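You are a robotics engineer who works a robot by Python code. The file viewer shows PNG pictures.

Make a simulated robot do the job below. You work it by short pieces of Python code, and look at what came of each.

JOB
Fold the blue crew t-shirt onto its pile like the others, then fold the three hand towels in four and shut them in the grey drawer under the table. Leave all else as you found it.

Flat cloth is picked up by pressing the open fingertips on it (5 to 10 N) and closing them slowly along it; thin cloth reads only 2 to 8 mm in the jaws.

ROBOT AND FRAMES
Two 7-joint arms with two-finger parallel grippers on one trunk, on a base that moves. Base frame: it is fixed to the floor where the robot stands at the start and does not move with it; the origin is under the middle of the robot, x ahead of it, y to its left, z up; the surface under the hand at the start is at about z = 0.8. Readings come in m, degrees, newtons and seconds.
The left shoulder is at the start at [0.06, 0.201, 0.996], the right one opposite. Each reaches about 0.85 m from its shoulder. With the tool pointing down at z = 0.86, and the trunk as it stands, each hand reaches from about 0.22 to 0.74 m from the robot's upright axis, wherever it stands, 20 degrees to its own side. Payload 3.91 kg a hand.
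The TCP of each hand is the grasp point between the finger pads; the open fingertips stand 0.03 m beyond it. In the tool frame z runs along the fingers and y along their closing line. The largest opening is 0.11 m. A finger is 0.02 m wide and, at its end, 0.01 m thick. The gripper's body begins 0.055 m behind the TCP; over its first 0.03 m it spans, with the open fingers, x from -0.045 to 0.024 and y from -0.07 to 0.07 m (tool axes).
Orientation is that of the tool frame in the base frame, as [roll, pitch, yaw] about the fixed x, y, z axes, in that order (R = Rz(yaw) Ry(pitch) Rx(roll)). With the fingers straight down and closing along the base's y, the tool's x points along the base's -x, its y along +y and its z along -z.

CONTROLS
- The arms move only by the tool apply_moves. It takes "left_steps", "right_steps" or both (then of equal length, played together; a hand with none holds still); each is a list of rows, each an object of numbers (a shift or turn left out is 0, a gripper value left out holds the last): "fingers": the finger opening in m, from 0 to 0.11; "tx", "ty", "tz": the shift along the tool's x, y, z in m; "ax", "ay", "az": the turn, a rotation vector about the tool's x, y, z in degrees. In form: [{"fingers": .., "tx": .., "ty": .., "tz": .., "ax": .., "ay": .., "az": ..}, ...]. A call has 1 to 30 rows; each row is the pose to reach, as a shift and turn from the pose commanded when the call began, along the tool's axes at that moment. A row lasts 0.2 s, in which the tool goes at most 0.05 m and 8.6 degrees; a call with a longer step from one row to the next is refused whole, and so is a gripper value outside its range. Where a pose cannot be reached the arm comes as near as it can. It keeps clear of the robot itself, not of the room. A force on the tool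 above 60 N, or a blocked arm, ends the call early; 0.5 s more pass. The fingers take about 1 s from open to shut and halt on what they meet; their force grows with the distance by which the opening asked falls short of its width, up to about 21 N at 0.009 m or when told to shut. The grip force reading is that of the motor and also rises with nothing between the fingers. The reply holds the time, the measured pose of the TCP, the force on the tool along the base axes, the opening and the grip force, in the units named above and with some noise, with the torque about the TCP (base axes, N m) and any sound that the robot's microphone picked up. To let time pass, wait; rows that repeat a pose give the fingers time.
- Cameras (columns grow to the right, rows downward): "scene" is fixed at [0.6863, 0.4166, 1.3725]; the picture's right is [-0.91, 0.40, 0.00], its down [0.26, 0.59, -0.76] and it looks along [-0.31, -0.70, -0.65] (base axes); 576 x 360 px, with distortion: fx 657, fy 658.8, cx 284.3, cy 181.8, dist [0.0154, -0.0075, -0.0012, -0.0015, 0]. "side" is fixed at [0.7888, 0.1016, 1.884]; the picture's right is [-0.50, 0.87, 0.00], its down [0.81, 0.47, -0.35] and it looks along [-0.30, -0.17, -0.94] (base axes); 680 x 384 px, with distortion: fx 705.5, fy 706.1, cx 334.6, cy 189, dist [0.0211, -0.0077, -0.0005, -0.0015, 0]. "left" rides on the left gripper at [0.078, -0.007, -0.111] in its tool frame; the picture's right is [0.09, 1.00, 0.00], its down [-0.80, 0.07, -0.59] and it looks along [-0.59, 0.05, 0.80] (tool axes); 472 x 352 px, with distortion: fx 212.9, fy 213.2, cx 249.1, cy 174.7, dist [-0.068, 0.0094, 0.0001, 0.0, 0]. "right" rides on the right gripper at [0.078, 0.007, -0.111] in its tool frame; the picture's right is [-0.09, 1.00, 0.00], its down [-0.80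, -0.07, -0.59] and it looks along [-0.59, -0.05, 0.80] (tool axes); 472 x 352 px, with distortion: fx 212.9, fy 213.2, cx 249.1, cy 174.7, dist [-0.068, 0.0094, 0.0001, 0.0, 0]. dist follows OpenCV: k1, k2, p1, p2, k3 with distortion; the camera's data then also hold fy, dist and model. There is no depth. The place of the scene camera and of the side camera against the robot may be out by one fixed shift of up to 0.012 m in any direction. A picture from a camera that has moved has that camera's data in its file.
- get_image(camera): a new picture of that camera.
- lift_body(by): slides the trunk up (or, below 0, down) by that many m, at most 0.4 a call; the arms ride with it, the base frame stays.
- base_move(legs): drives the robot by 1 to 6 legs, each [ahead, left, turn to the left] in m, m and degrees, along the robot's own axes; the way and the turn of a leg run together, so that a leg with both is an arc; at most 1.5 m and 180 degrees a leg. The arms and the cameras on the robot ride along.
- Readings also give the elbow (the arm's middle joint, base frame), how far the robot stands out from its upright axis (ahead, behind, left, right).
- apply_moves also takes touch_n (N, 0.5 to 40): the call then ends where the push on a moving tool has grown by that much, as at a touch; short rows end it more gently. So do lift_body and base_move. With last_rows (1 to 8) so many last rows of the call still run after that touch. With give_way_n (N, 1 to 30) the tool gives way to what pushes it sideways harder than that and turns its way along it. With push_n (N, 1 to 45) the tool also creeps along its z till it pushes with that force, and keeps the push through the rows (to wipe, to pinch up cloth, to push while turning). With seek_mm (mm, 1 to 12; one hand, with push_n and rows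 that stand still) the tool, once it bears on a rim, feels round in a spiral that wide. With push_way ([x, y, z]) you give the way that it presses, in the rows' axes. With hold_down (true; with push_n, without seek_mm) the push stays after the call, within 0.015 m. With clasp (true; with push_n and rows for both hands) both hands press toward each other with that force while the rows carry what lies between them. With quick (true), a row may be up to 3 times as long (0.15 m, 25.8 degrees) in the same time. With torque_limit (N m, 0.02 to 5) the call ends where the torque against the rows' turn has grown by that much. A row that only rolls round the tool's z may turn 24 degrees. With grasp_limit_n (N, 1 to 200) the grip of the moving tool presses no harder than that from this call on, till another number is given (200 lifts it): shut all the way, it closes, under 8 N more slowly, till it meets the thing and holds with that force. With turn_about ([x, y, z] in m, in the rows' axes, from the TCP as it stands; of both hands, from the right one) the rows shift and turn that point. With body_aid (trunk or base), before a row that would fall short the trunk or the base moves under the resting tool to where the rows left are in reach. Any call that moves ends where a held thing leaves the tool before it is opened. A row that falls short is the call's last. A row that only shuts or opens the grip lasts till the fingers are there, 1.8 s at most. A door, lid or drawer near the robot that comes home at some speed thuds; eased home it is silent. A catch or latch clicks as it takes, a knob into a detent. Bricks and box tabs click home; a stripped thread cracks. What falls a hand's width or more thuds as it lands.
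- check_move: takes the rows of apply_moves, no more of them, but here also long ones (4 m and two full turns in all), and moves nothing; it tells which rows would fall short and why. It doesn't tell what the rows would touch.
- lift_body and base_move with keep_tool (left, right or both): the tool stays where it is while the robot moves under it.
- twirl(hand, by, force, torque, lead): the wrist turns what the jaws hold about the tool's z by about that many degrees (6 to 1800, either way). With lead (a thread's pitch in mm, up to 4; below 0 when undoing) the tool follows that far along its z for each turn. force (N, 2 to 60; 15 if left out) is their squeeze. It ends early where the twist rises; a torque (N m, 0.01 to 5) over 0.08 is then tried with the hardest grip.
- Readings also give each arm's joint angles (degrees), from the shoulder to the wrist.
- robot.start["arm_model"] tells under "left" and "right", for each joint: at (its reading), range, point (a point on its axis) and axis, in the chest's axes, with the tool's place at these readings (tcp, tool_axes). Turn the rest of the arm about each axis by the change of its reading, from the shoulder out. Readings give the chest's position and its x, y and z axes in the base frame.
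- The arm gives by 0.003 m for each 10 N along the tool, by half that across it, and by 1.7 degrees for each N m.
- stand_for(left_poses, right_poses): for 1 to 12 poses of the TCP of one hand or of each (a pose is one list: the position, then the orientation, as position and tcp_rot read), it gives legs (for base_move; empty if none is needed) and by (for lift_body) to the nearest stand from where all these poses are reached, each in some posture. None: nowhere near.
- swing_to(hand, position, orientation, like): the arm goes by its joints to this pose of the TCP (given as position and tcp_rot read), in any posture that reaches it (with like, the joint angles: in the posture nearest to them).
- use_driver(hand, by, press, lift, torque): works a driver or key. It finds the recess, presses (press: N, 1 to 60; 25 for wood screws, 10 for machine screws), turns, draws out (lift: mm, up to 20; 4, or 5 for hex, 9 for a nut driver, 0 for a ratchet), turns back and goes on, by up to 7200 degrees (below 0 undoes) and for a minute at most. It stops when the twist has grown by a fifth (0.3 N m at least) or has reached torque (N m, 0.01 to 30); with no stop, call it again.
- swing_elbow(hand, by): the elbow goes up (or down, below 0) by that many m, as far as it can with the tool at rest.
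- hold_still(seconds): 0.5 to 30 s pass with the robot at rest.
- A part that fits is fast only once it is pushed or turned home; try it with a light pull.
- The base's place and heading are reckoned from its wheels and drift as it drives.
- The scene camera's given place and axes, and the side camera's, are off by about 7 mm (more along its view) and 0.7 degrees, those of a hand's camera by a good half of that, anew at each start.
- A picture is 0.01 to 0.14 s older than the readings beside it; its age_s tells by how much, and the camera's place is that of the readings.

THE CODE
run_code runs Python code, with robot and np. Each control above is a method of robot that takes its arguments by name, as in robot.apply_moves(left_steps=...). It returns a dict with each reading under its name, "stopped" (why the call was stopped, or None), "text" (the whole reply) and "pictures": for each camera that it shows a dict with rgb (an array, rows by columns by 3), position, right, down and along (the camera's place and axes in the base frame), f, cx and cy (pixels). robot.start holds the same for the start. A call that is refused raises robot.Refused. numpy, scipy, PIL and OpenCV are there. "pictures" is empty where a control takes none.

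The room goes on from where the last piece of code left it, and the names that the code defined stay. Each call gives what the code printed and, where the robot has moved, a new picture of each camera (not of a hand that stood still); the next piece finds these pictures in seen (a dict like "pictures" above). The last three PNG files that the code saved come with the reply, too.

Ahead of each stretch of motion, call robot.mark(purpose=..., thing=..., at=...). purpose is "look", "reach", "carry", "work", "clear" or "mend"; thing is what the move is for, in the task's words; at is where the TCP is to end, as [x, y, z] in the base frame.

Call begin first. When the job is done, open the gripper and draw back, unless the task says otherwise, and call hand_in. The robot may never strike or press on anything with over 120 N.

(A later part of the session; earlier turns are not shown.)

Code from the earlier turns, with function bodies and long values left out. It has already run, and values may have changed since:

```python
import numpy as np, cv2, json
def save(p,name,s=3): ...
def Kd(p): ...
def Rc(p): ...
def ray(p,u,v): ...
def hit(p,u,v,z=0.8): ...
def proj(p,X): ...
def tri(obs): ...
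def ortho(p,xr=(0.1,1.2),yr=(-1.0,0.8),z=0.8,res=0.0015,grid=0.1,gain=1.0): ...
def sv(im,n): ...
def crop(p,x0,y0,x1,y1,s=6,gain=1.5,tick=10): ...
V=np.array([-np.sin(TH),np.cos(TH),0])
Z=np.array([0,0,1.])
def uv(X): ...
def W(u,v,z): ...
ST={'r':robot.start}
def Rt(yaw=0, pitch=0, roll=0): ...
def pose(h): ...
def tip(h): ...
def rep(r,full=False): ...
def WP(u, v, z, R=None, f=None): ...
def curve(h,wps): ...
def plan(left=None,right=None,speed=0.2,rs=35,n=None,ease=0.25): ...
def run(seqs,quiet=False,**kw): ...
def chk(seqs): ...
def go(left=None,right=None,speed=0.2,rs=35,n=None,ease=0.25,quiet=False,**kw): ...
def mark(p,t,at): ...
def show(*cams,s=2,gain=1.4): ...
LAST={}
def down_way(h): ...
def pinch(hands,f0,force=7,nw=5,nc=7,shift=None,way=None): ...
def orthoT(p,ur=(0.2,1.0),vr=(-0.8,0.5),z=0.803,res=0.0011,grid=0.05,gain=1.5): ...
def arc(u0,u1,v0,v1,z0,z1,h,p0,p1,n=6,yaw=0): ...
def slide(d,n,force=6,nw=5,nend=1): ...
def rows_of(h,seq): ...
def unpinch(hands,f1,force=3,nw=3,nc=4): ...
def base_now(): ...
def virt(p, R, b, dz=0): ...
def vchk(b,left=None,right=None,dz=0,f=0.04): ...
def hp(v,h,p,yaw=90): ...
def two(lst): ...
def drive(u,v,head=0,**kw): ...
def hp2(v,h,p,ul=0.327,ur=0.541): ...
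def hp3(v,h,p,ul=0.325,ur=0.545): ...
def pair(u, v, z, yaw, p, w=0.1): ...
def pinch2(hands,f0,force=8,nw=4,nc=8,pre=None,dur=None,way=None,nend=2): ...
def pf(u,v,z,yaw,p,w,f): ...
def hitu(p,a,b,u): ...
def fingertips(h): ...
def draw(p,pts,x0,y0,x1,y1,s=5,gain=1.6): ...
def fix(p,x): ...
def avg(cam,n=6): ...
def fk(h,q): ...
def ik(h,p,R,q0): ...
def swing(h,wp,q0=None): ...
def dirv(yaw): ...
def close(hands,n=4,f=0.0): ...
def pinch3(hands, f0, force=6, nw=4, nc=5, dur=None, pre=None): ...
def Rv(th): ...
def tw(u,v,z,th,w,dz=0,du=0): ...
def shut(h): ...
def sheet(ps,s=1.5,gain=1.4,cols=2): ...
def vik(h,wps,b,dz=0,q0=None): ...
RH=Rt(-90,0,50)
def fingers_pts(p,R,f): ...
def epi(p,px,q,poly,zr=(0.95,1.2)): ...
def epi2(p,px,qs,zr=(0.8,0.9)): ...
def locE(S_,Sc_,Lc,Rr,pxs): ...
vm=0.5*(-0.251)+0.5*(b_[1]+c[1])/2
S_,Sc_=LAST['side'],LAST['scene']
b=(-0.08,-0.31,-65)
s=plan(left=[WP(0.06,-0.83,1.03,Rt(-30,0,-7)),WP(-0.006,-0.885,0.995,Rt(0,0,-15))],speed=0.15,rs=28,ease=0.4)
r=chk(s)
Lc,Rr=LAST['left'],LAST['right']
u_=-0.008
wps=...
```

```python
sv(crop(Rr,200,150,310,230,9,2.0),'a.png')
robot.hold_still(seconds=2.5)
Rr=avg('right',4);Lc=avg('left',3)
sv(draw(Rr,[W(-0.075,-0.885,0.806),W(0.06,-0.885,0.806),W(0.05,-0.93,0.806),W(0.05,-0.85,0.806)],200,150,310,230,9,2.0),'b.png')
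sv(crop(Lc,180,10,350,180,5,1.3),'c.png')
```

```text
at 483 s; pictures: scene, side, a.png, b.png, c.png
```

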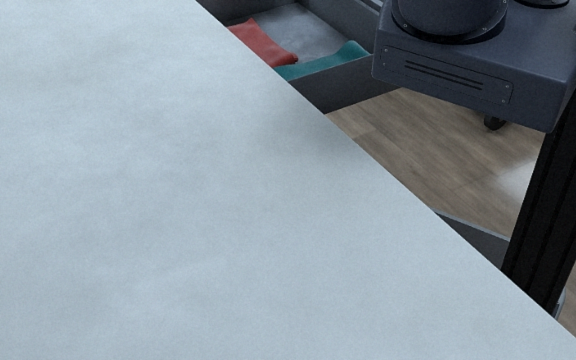

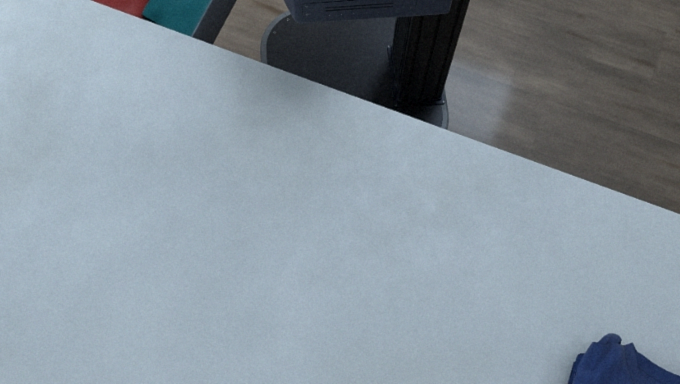

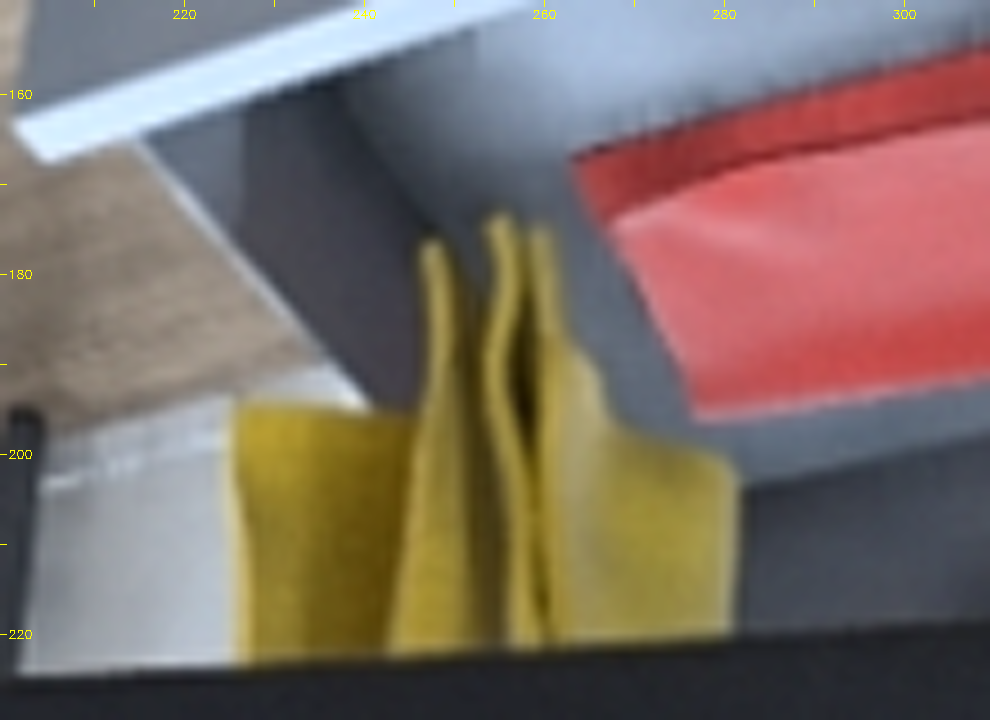

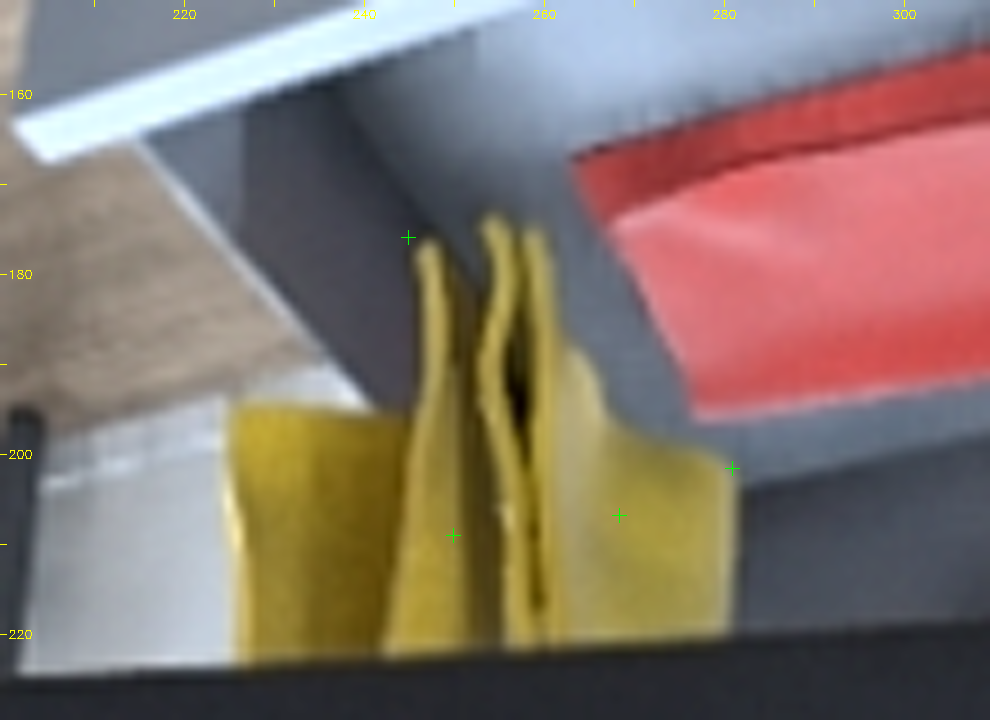

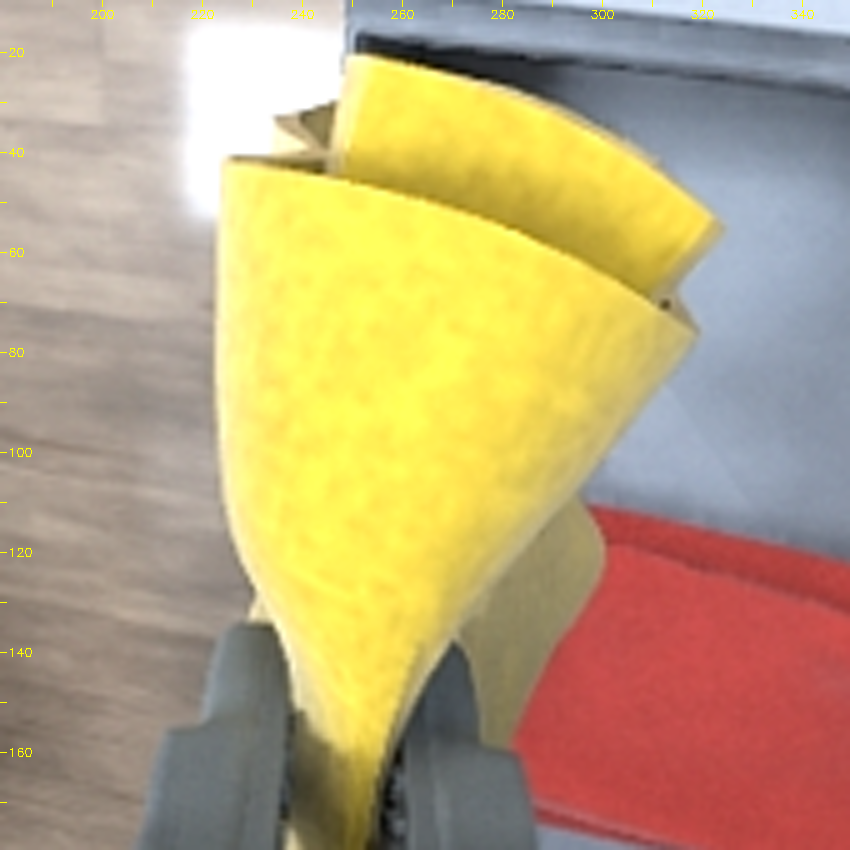

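```python
u_=-0.004
mark('carry','yellow hand towel',W(u_,-0.87,0.9))
s=plan(left=[WP(u_,-0.875,0.94,Rt(0,0,-12)),WP(u_,-0.876,0.868,Rt(0,0,-10))],speed=0.1);r=chk(s)
if 'short' not in r['text']: run(s)
Rr=avg('right',4);Lc=avg('left',3);Sc_=avg('scene',4)
sv(crop(Rr,190,110,330,230,7,2.0),'a.png');sv(crop(Sc_,230,0,380,90,7,1.8),'b.png');sv(crop(Lc,0,0,472,352,2,1.5,20),'c.png')
```

```text
8 rows: every row is in reach
t=484.9 stopped=None
  l tip uv [-0.0033 -0.8758  0.8684] F [-0.2, 0.2, -0.5] open 0.0118 grip 17.0 q [-64.1, 94.4, -69.5, 57.1, 64.7, 64.3, 76.0]
  r tip uv [-0.2722 -0.7913  0.9503] F [-0.5, 0.0, 0.2] open 0.0988 grip 0.1 q [54.1, 9.1, 16.7, 118.6, -5.4, 38.2, -79.9]
   left joints allow a turn about the tool's z of: [290.0, -90.0]
at 486 s; pictures: scene, left, side, a.png, b.png, c.png
```

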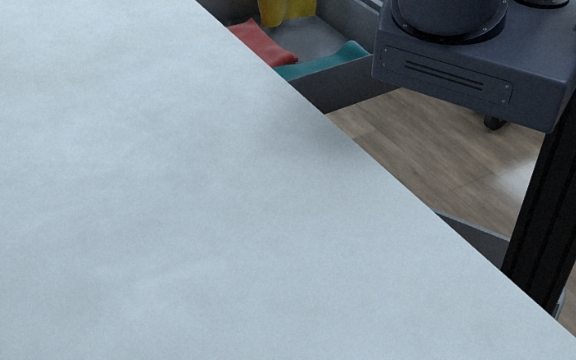

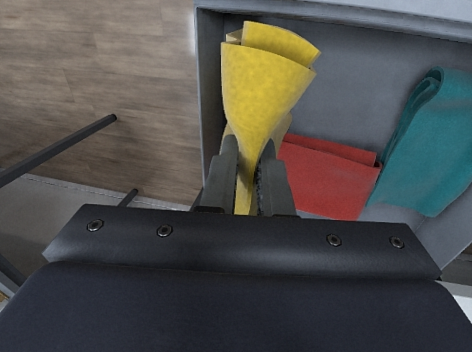

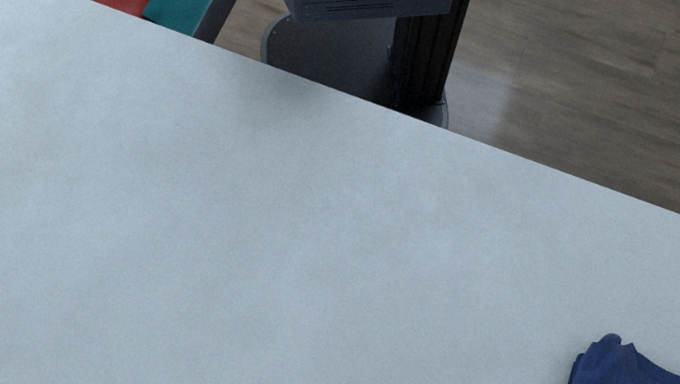

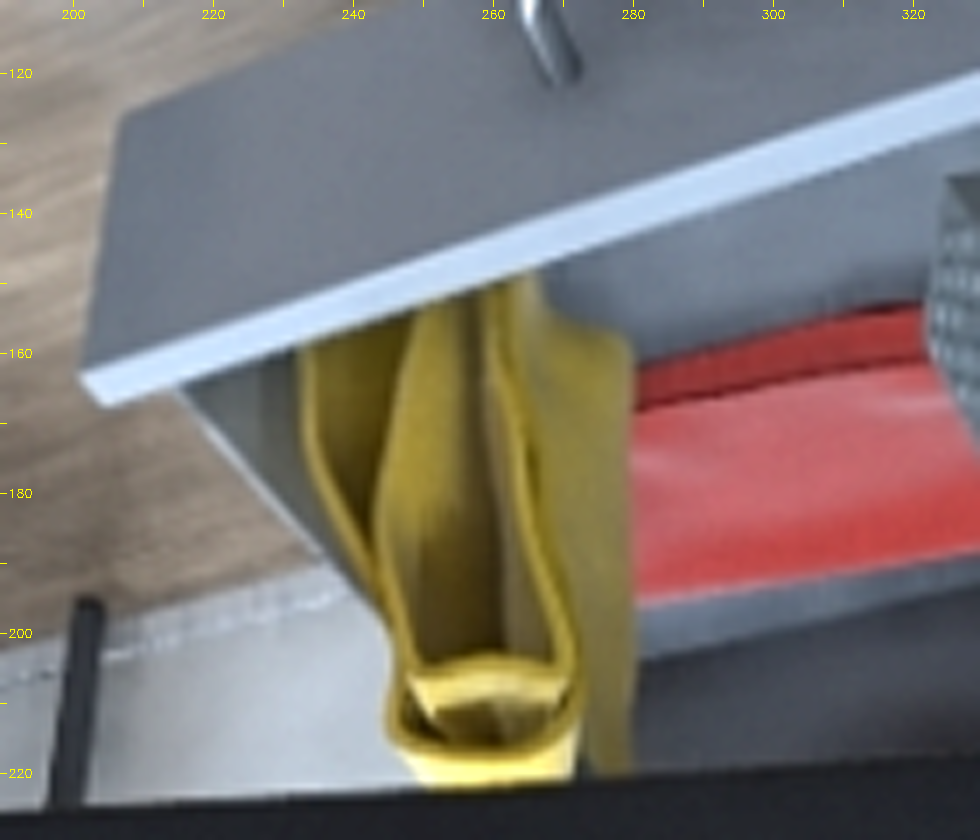

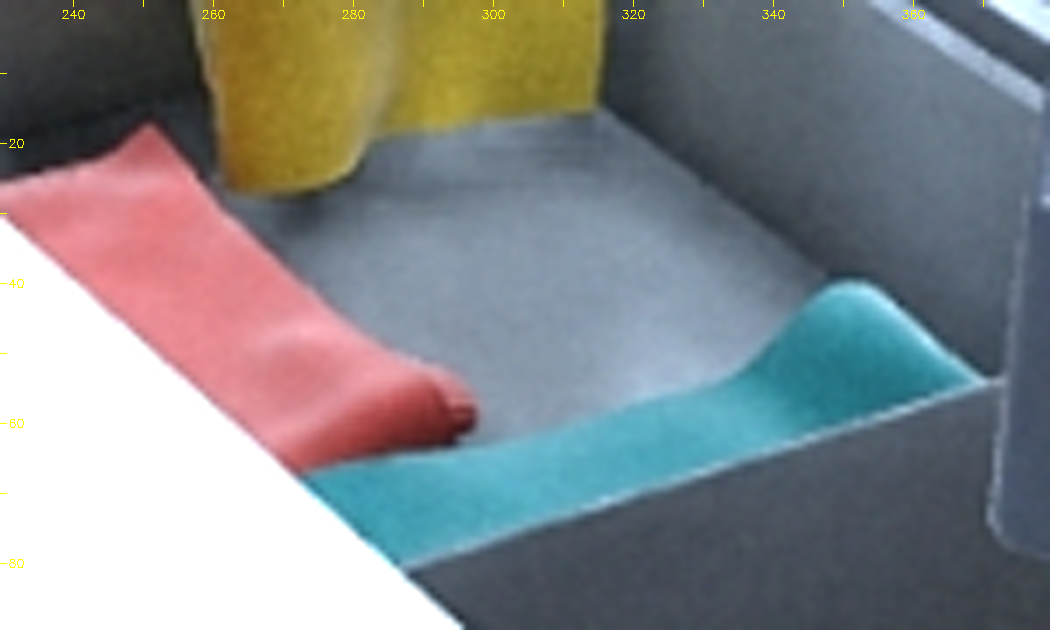

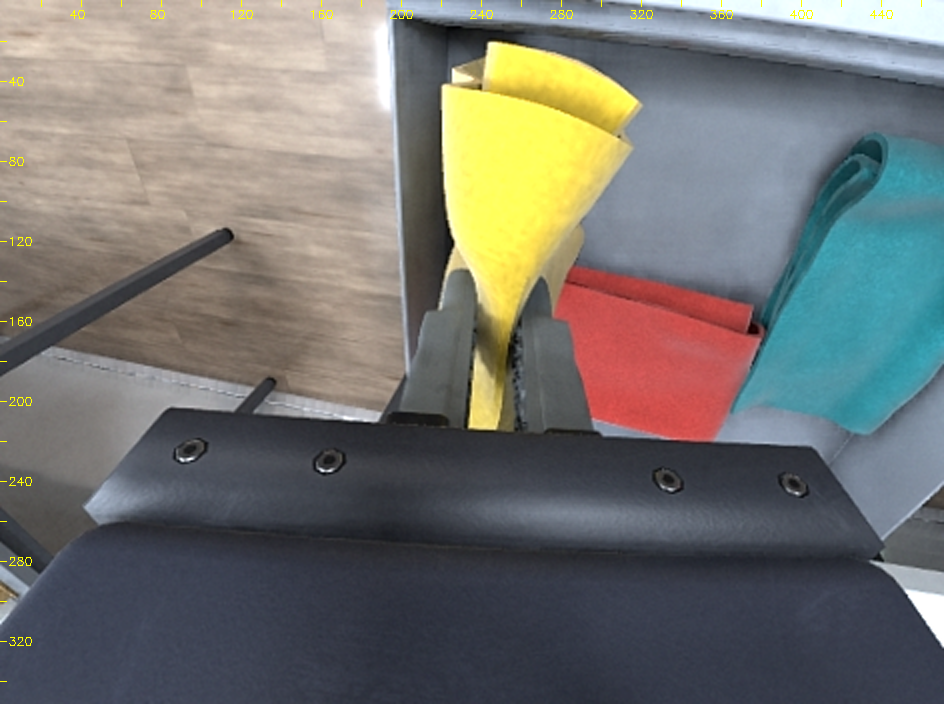

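```python
u_=-0.006
mark('carry','yellow hand towel',W(u_,-0.79,0.80))
s=plan(left=[WP(u_,-0.912,0.864,Rt(0,0,-17)),WP(u_,-0.914,0.85,Rt(0,0,-20)),WP(u_,-0.882,0.834,Rt(0,0,-25)),WP(u_,-0.84,0.808,Rt(0,0,-30)),WP(u_,-0.8,0.775,Rt(0,0,-33))],speed=0.085);r=chk(s)
if 'short' not in r['text']: run(s)
Rr=avg('right',4);Lc=avg('left',3);Sc_=avg('scene',4)
sv(crop(Rr,190,110,330,230,7,2.0),'a.png');sv(crop(Sc_,230,0,380,90,7,1.8),'b.png');sv(crop(Lc,0,0,472,352,2,1.5,20),'c.png')
```

```text
13 rows: every row is in reach
t=490.2 stopped=None
  l tip uv [-0.0062 -0.7996  0.7748] F [-0.4, 0.5, -0.1] open 0.0115 grip 16.6 q [-77.7, 94.9, -49.3, 95.4, 121.1, 23.1, 17.6]
  r tip uv [-0.2722 -0.7914  0.9502] F [-0.4, 0.0, -0.2] open 0.0988 grip 0.1 q [54.1, 9.2, 16.7, 118.5, -5.5, 38.1, -79.8]
   left joints allow a turn about the tool's z of: [0.0, -210.0]
at 490 s; pictures: scene, left, side, a.png, b.png, c.png
```

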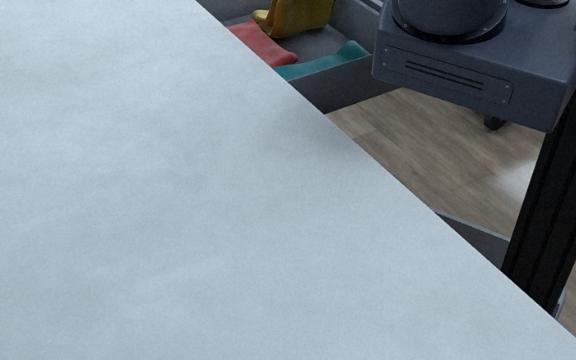

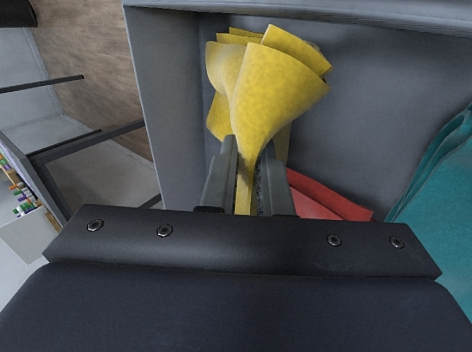

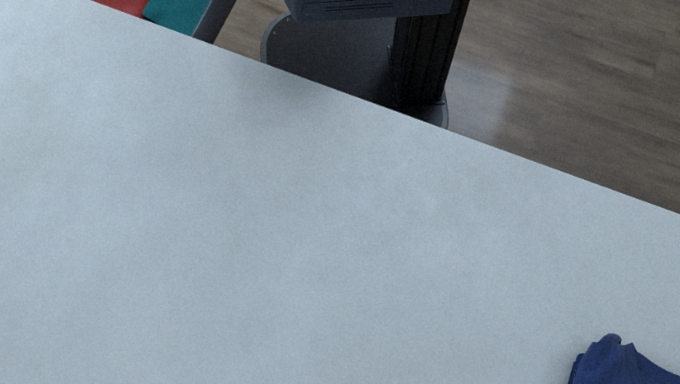

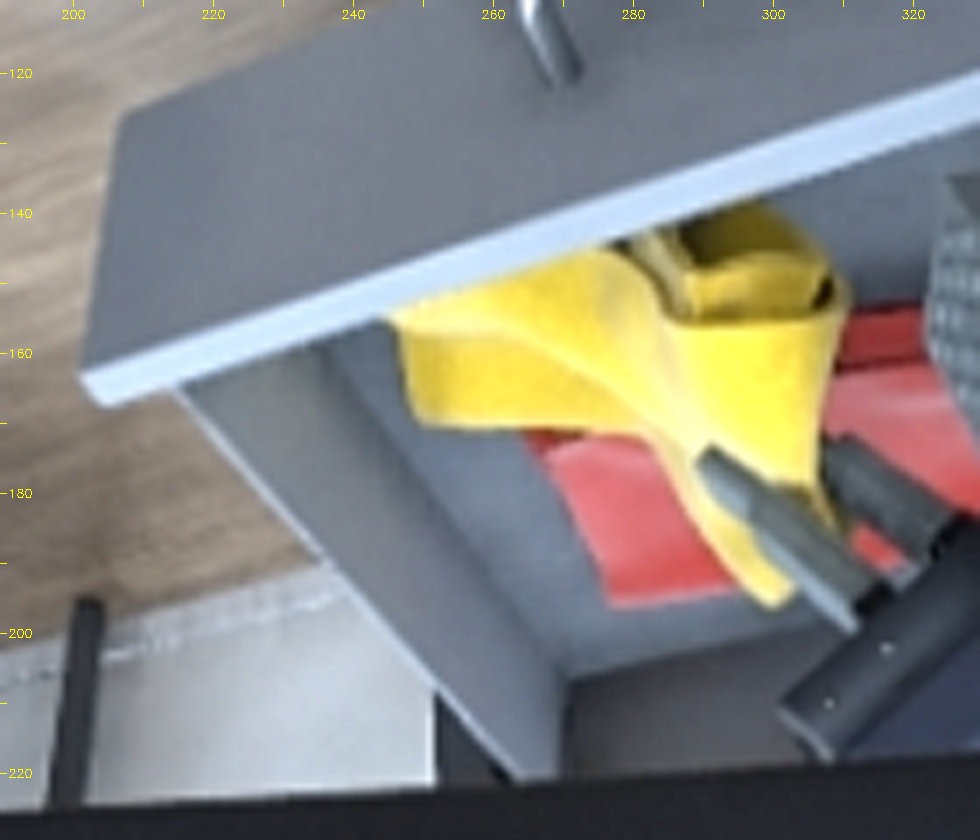

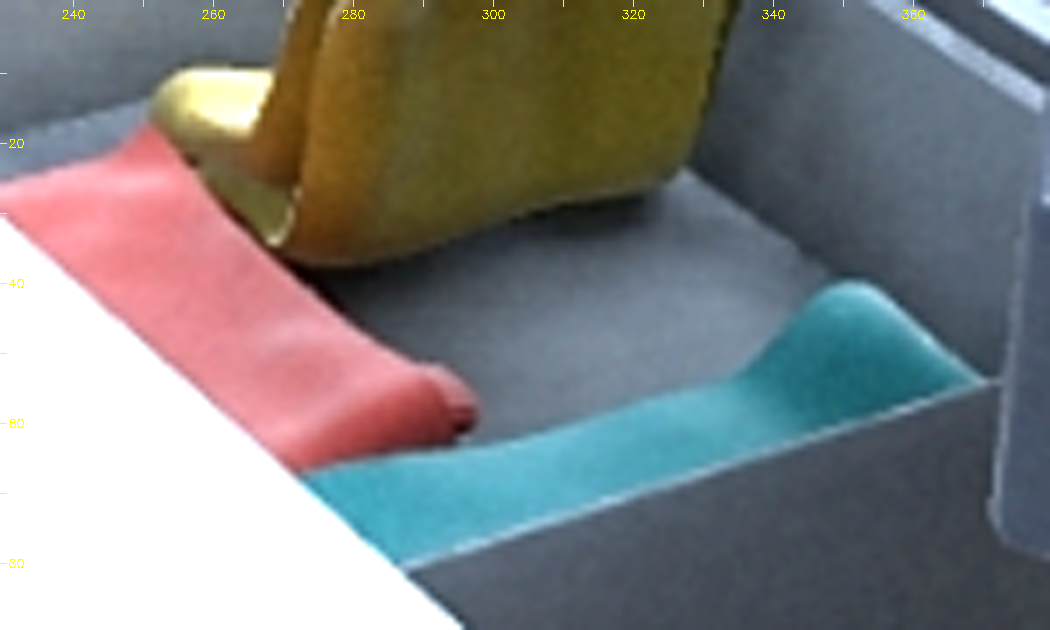

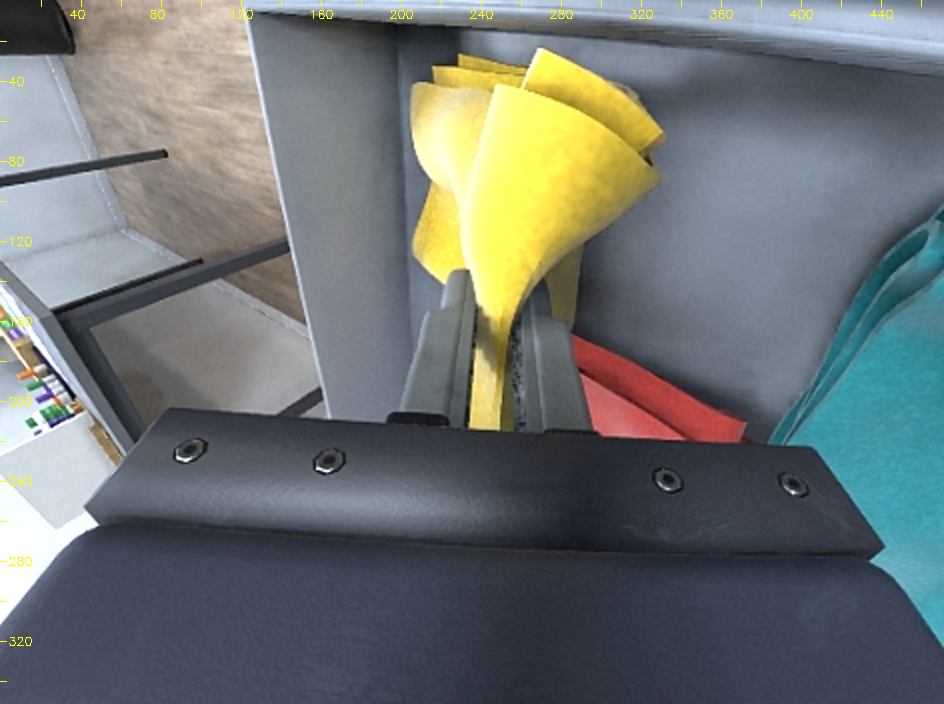

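```python
E=[uv(hit(Lc,*px,z)) for px,z in [((229,27),0.662),((216,33),0.67),((207,42),0.68),((206,125),0.685)]];print(E)
ve=min(E[0][1]+0.18,-0.712);print(ve)
mark('carry','yellow hand towel',W(u_,ve+0.02,0.72))
s=plan(left=[WP(u_,ve-0.04,0.748,Rt(0,0,-35)),WP(u_,ve-0.013,0.718,Rt(0,0,-36)),WP(u_,ve,0.70,Rt(0,0,-36))],speed=0.08);r=chk(s)
if 'short' not in r['text']: run(s)
Rr=avg('right',4);Lc=avg('left',3);Sc_=avg('scene',4)
sv(crop(Rr,210,90,370,210,6,2.0),'a.png');sv(crop(Sc_,230,0,380,90,7,1.8),'b.png');sv(crop(Lc,0,0,472,352,2,1.5,20),'c.png')
```

```text
[array([-0.0769, -0.907 ,  0.662 ]), array([-0.0697, -0.9197,  0.67  ]), array([-0.06 , -0.925,  0.68 ]), array([ 0.0438, -0.9257,  0.685 ])]
-0.7270221071940284
8 rows: left hand would fall short: row 6, 7, 8 (row 6: the arm would meet the other arm; short by 0.012 m and 0.0 degrees; another posture of the arm reaches the last pose; with body_aid the robot looks for a place from which the rows are in reach)
at 490 s; pictures: scene, side, a.png, b.png, c.png
```

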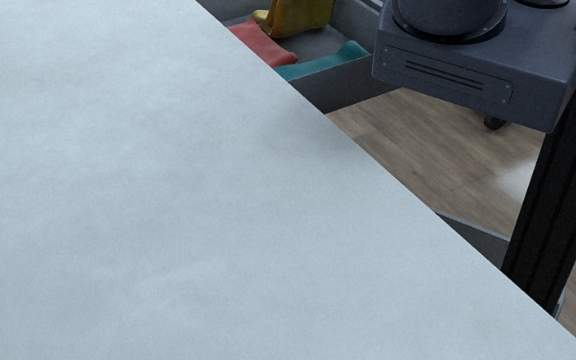

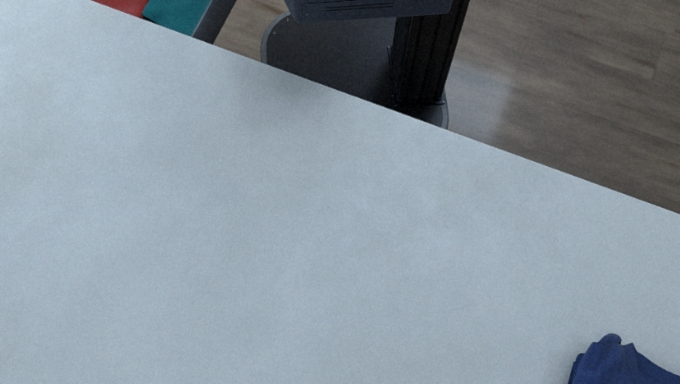

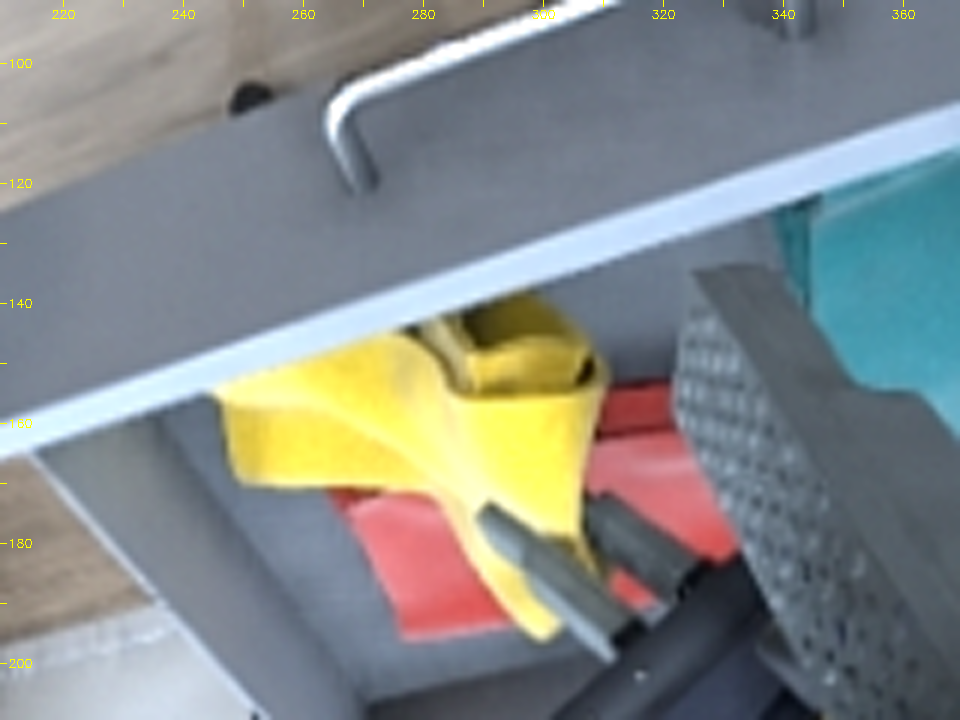

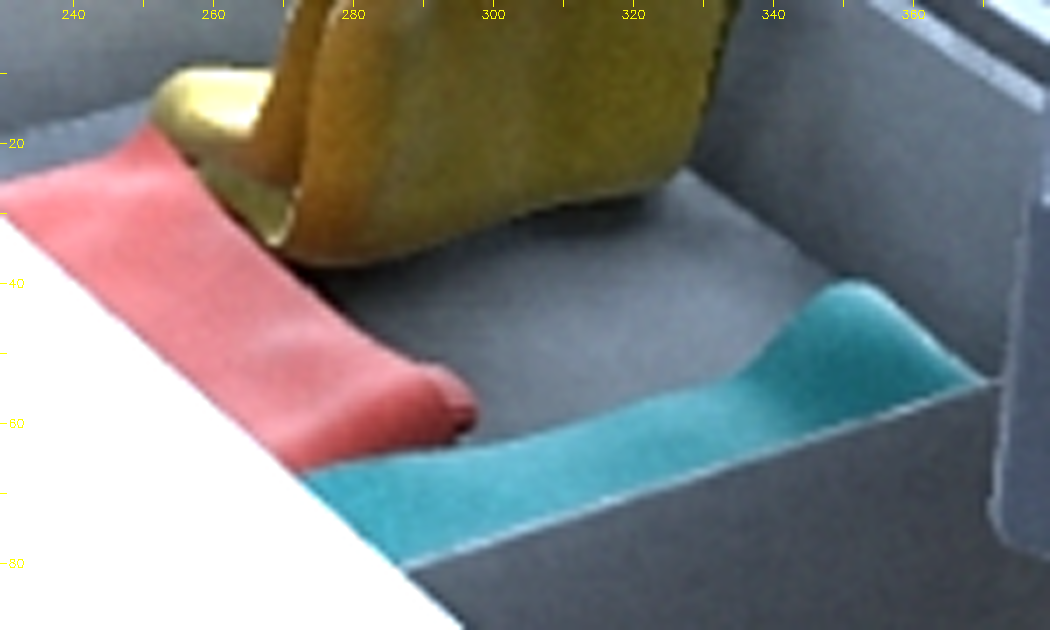

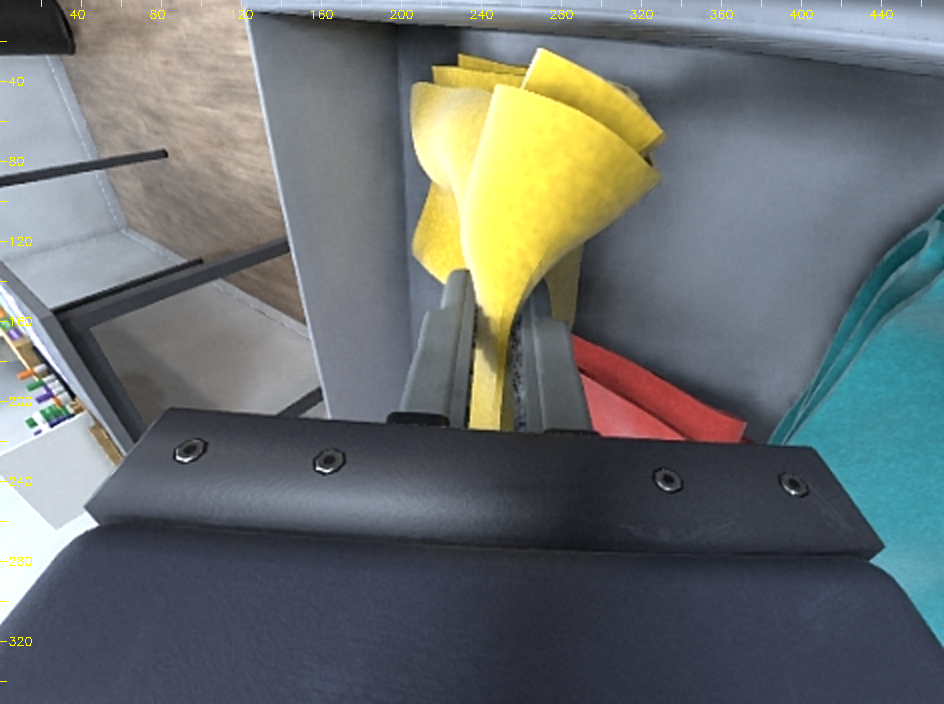

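```python
print(uv(np.array(ST['r']['left_elbow'])),uv(np.array(ST['r']['right_elbow'])))
for ro,pi,zz,yw in [(-28,0,0.705,0),(-33,0,0.715,0),(-30,-8,0.705,0),(-30,8,0.705,0),(-22,0,0.70,0),(-40,0,0.705,0)]:
    print(ro,pi,zz,end=' ')
    chk(plan(left=[WP(u_,ve-0.04,0.75,Rt(yw/2,pi/2,(ro-33)/2)),WP(u_,ve-0.013,zz+0.018,Rt(yw,pi,ro)),WP(u_,ve,zz,Rt(yw,pi,ro))],speed=0.08))
```

```text
[-0.1249 -0.4836  1.193 ] [-0.3567 -0.5562  1.406 ]
-28 0 0.705 8 rows: every row is in reach
-33 0 0.715 7 rows: every row is in reach
-30 -8 0.705 8 rows: every row is in reach
-30 8 0.705 8 rows: left hand would fall short: row 7, 8 (row 7: the arm would meet the other arm; short by 0.013 m and 0.0 degrees; another posture of the arm reaches the last pose; with body_aid the robot looks for a place from which the rows are in reach)
-22 0 0.7 8 rows: every row is in reach
-40 0 0.705 8 rows: left hand would fall short: row 5, 6, 7, 8 (row 5: the arm would meet the other arm; short by 0.013 m and 1.0 degrees; another posture of the arm reaches the last pose; with body_aid the robot looks for a place from which the rows are in reach)
at 490 s; pictures: scene, side
```

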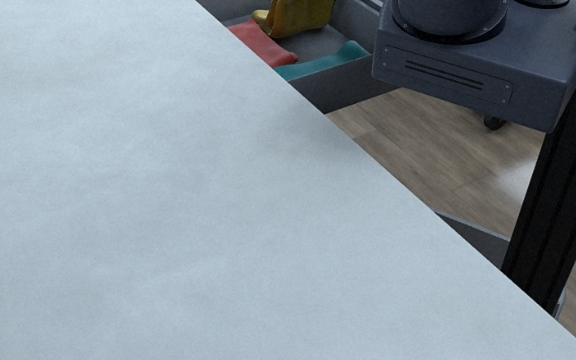

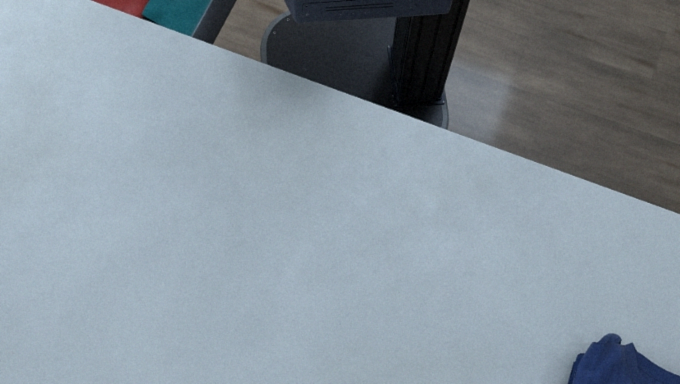

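```python
s=plan(left=[WP(u_,ve-0.04,0.75,Rt(0,-1,-30)),WP(u_,ve-0.013,0.722,Rt(0,-2,-27)),WP(u_,ve+0.002,0.703,Rt(0,-2,-26))],speed=0.08);r=chk(s)
if 'short' not in r['text']: run(s)
Rr=avg('right',4);Lc=avg('left',3);Sc_=avg('scene',4)
sv(crop(Rr,210,90,370,210,6,2.0),'a.png');sv(crop(Sc_,230,0,380,90,7,1.8),'b.png');sv(crop(Lc,0,0,472,352,2,1.5,20),'c.png')
```

```text
8 rows: every row is in reach
t=492.2 stopped=None
  l tip uv [-0.0065 -0.7255  0.7035] F [-0.3, -0.1, 0.3] open 0.0115 grip 16.3 q [-75.8, 98.7, -40.3, 101.2, 138.5, 26.1, -0.7]
  r tip uv [-0.2723 -0.7915  0.9503] F [-0.4, 0.1, -0.2] open 0.0988 grip 0.0 q [54.1, 9.3, 16.7, 118.5, -5.5, 38.0, -79.8]
   left joints allow a turn about the tool's z of: [0.0, -210.0]
at 492 s; pictures: scene, left, side, a.png, b.png, c.png
```

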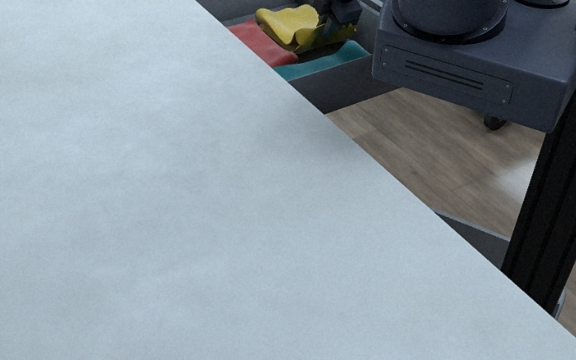

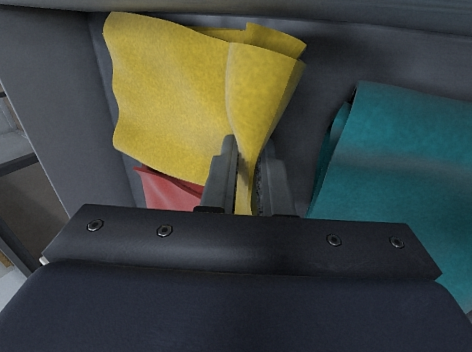

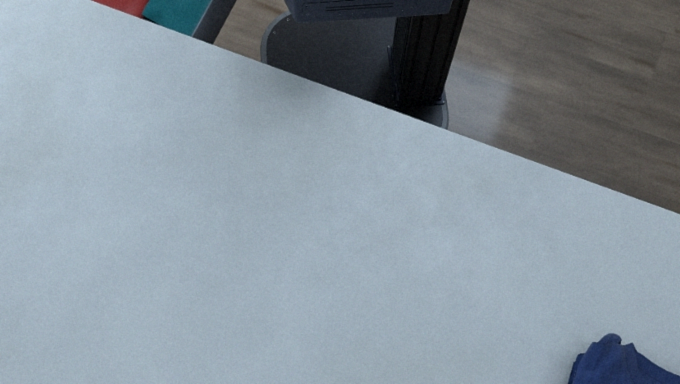

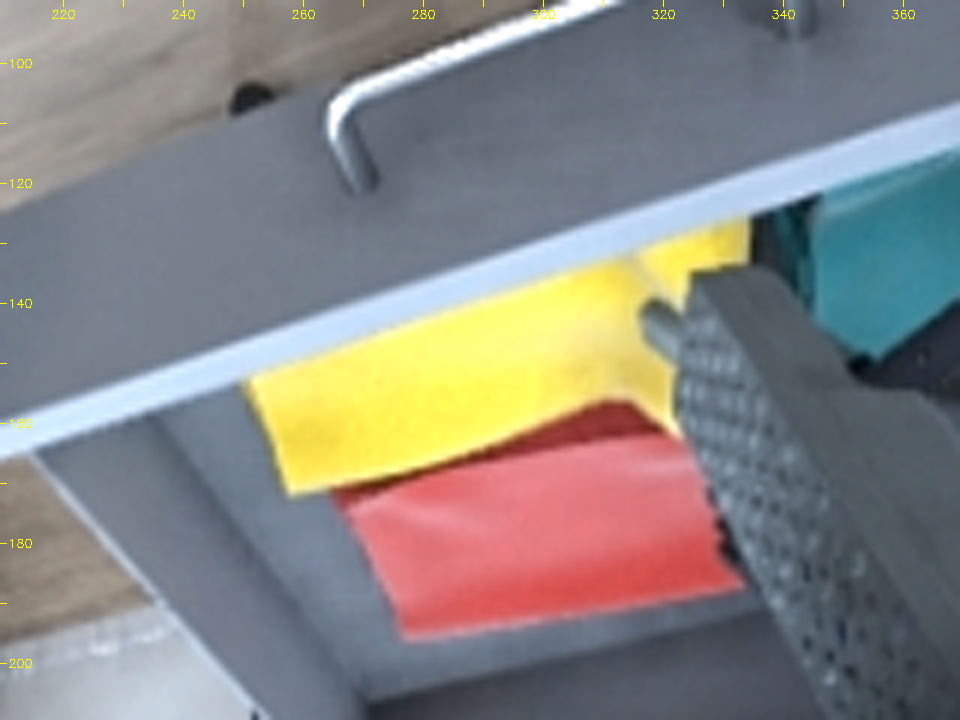

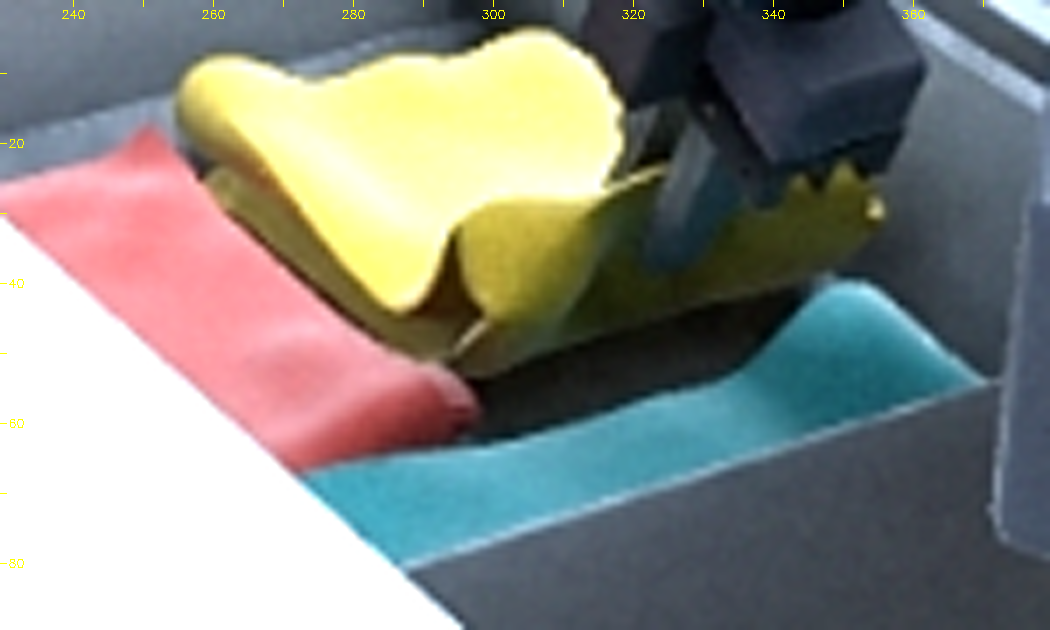

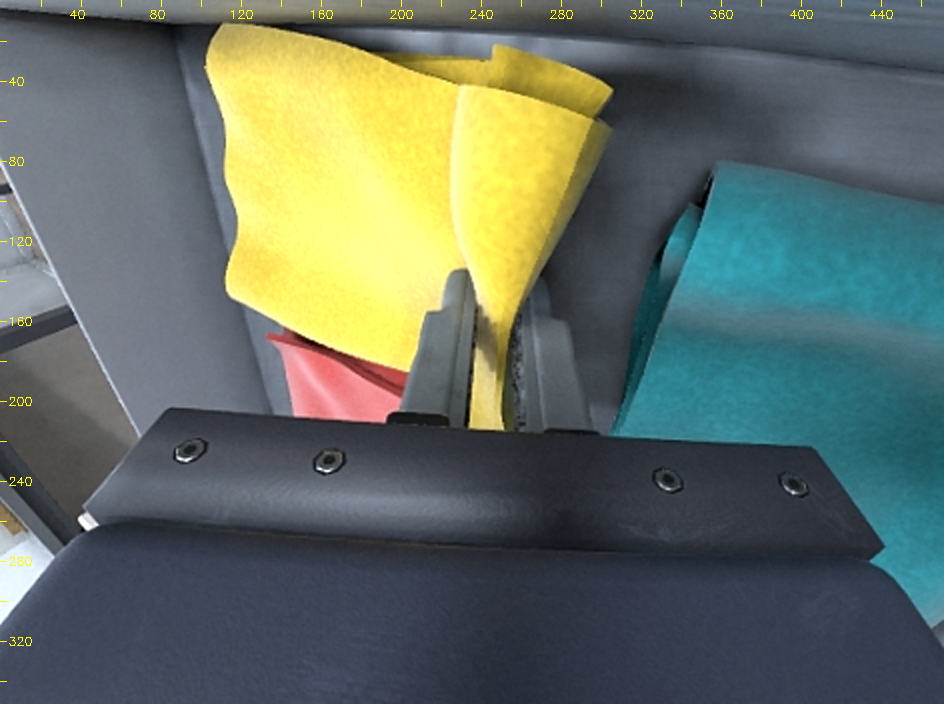

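```python
mark('clear','yellow hand towel',W(0.12,-0.72,0.97))
t=tip('left');tz=pose('left')[1][:,2]
go(left=[(t+0.003*V+0.002*Z,None,0.046)],n=3,quiet=True)
s=plan(left=[(t-0.045*tz+0.003*V,Rt(0,-2,-22),0.048),WP(0.0,-0.71,0.82,Rt(-5,0,-12),0.048),WP(0.05,-0.71,0.93,Rt(-30,0,0),0.06)],speed=0.15);r=chk(s)
if 'short' not in r['text']: run(s)
Rr=avg('right',4);Lc=avg('left',3);Sc_=avg('scene',4)
sv(crop(Rr,210,90,370,210,6,1.7),'a.png');sv(crop(Sc_,230,0,380,90,7,1.5),'b.png');sv(crop(Lc,0,0,472,352,2,1.3,20),'c.png')
```

```text
10 rows: every row is in reach
t=496.6 stopped=None
  l tip uv [ 0.0496 -0.7095  0.9294] F [-0.7, 0.3, -0.4] open 0.0585 grip 0.1 q [-16.3, 54.8, 30.9, 93.9, 132.5, -61.4, -75.3]
  r tip uv [-0.2722 -0.7914  0.9503] F [-0.6, 0.0, -0.1] open 0.0988 grip 0.1 q [54.2, 9.1, 16.7, 118.5, -5.3, 38.3, -80.1]
   left joints allow a turn about the tool's z of: [110.0, -270.0]
at 497 s; pictures: scene, left, side, a.png, b.png, c.png
```

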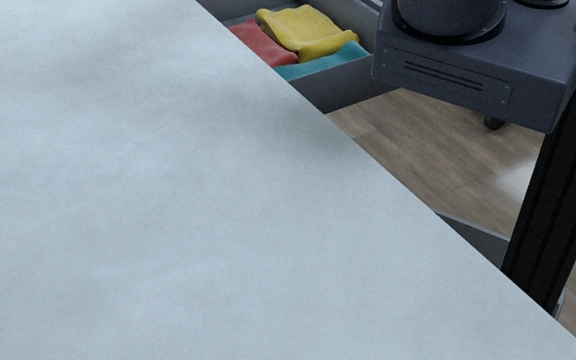

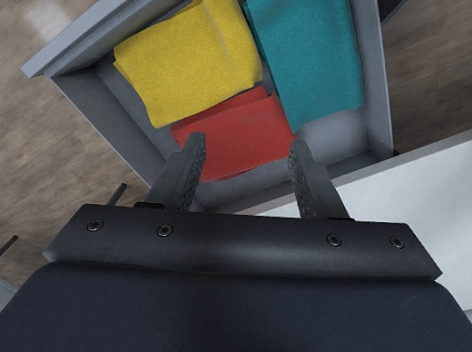

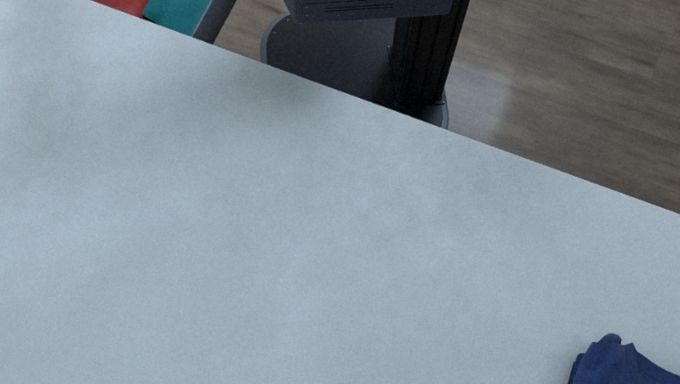

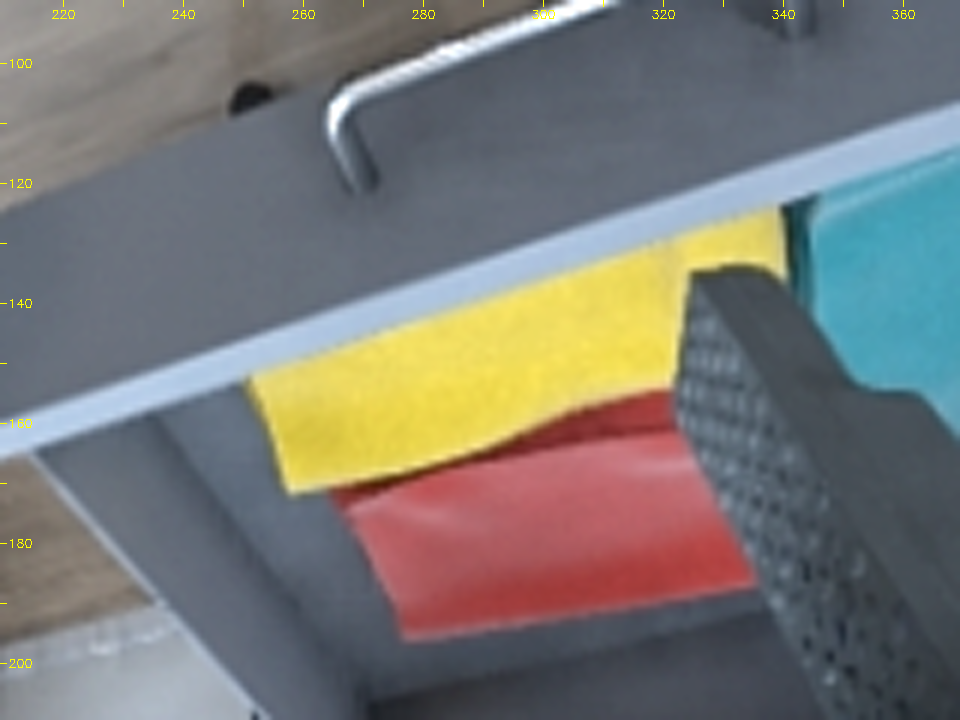

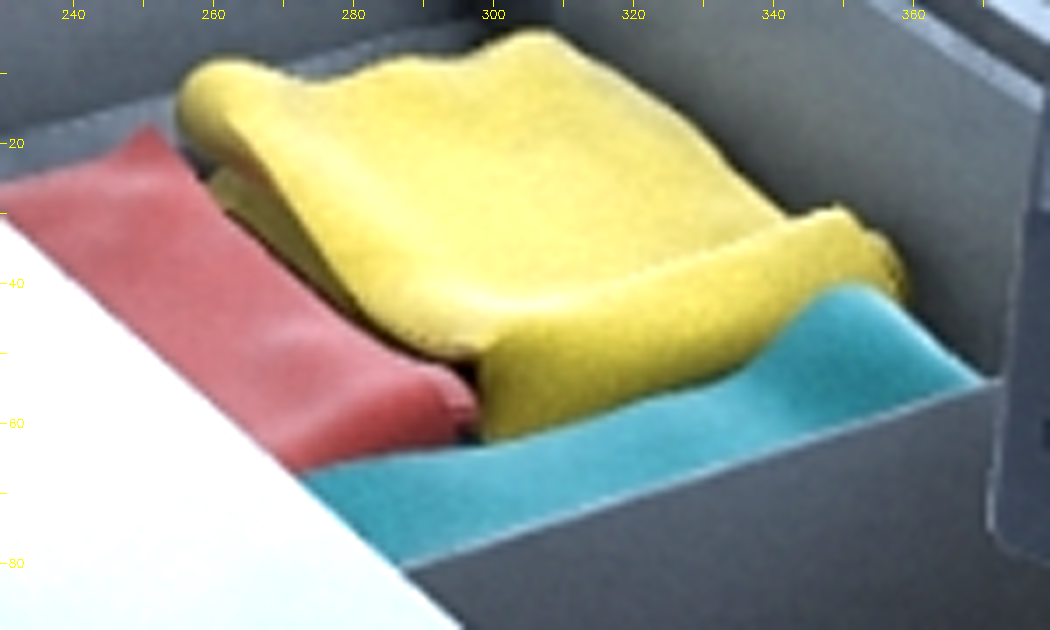

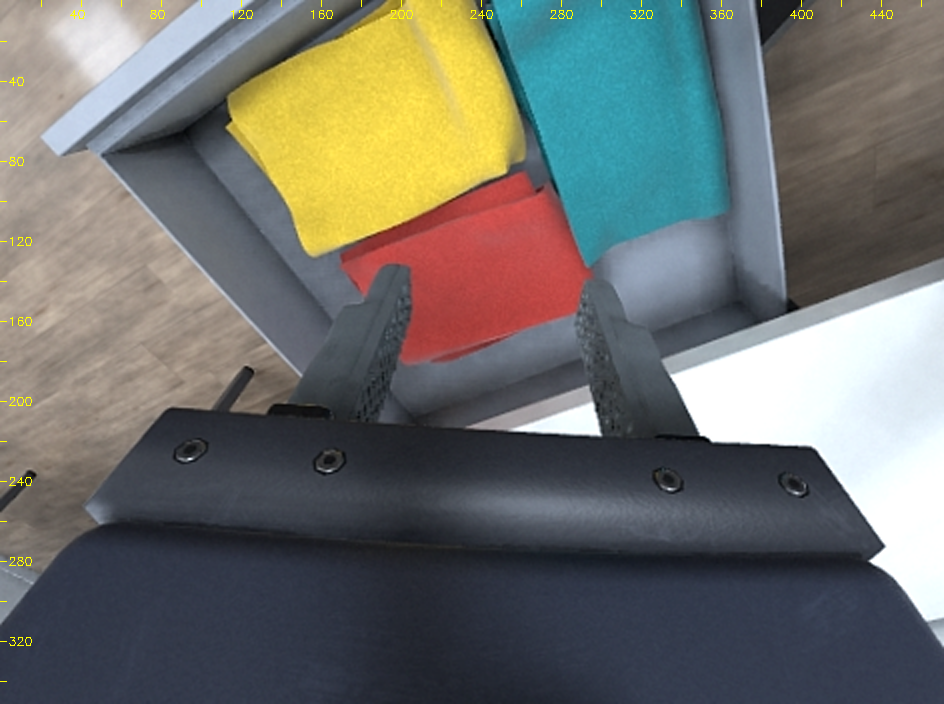

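```python
print(RH); print(uv(tip('left')),uv(tip('right')))
show('scene','side')
```

```text
[[-0.134   0.637   0.7591]
 [ 0.991   0.0861  0.1026]
 [ 0.      0.766  -0.6428]]
[ 0.0496 -0.7095  0.9294] [-0.2722 -0.7914  0.9503]
at 497 s; pictures: a.png, b.png
```

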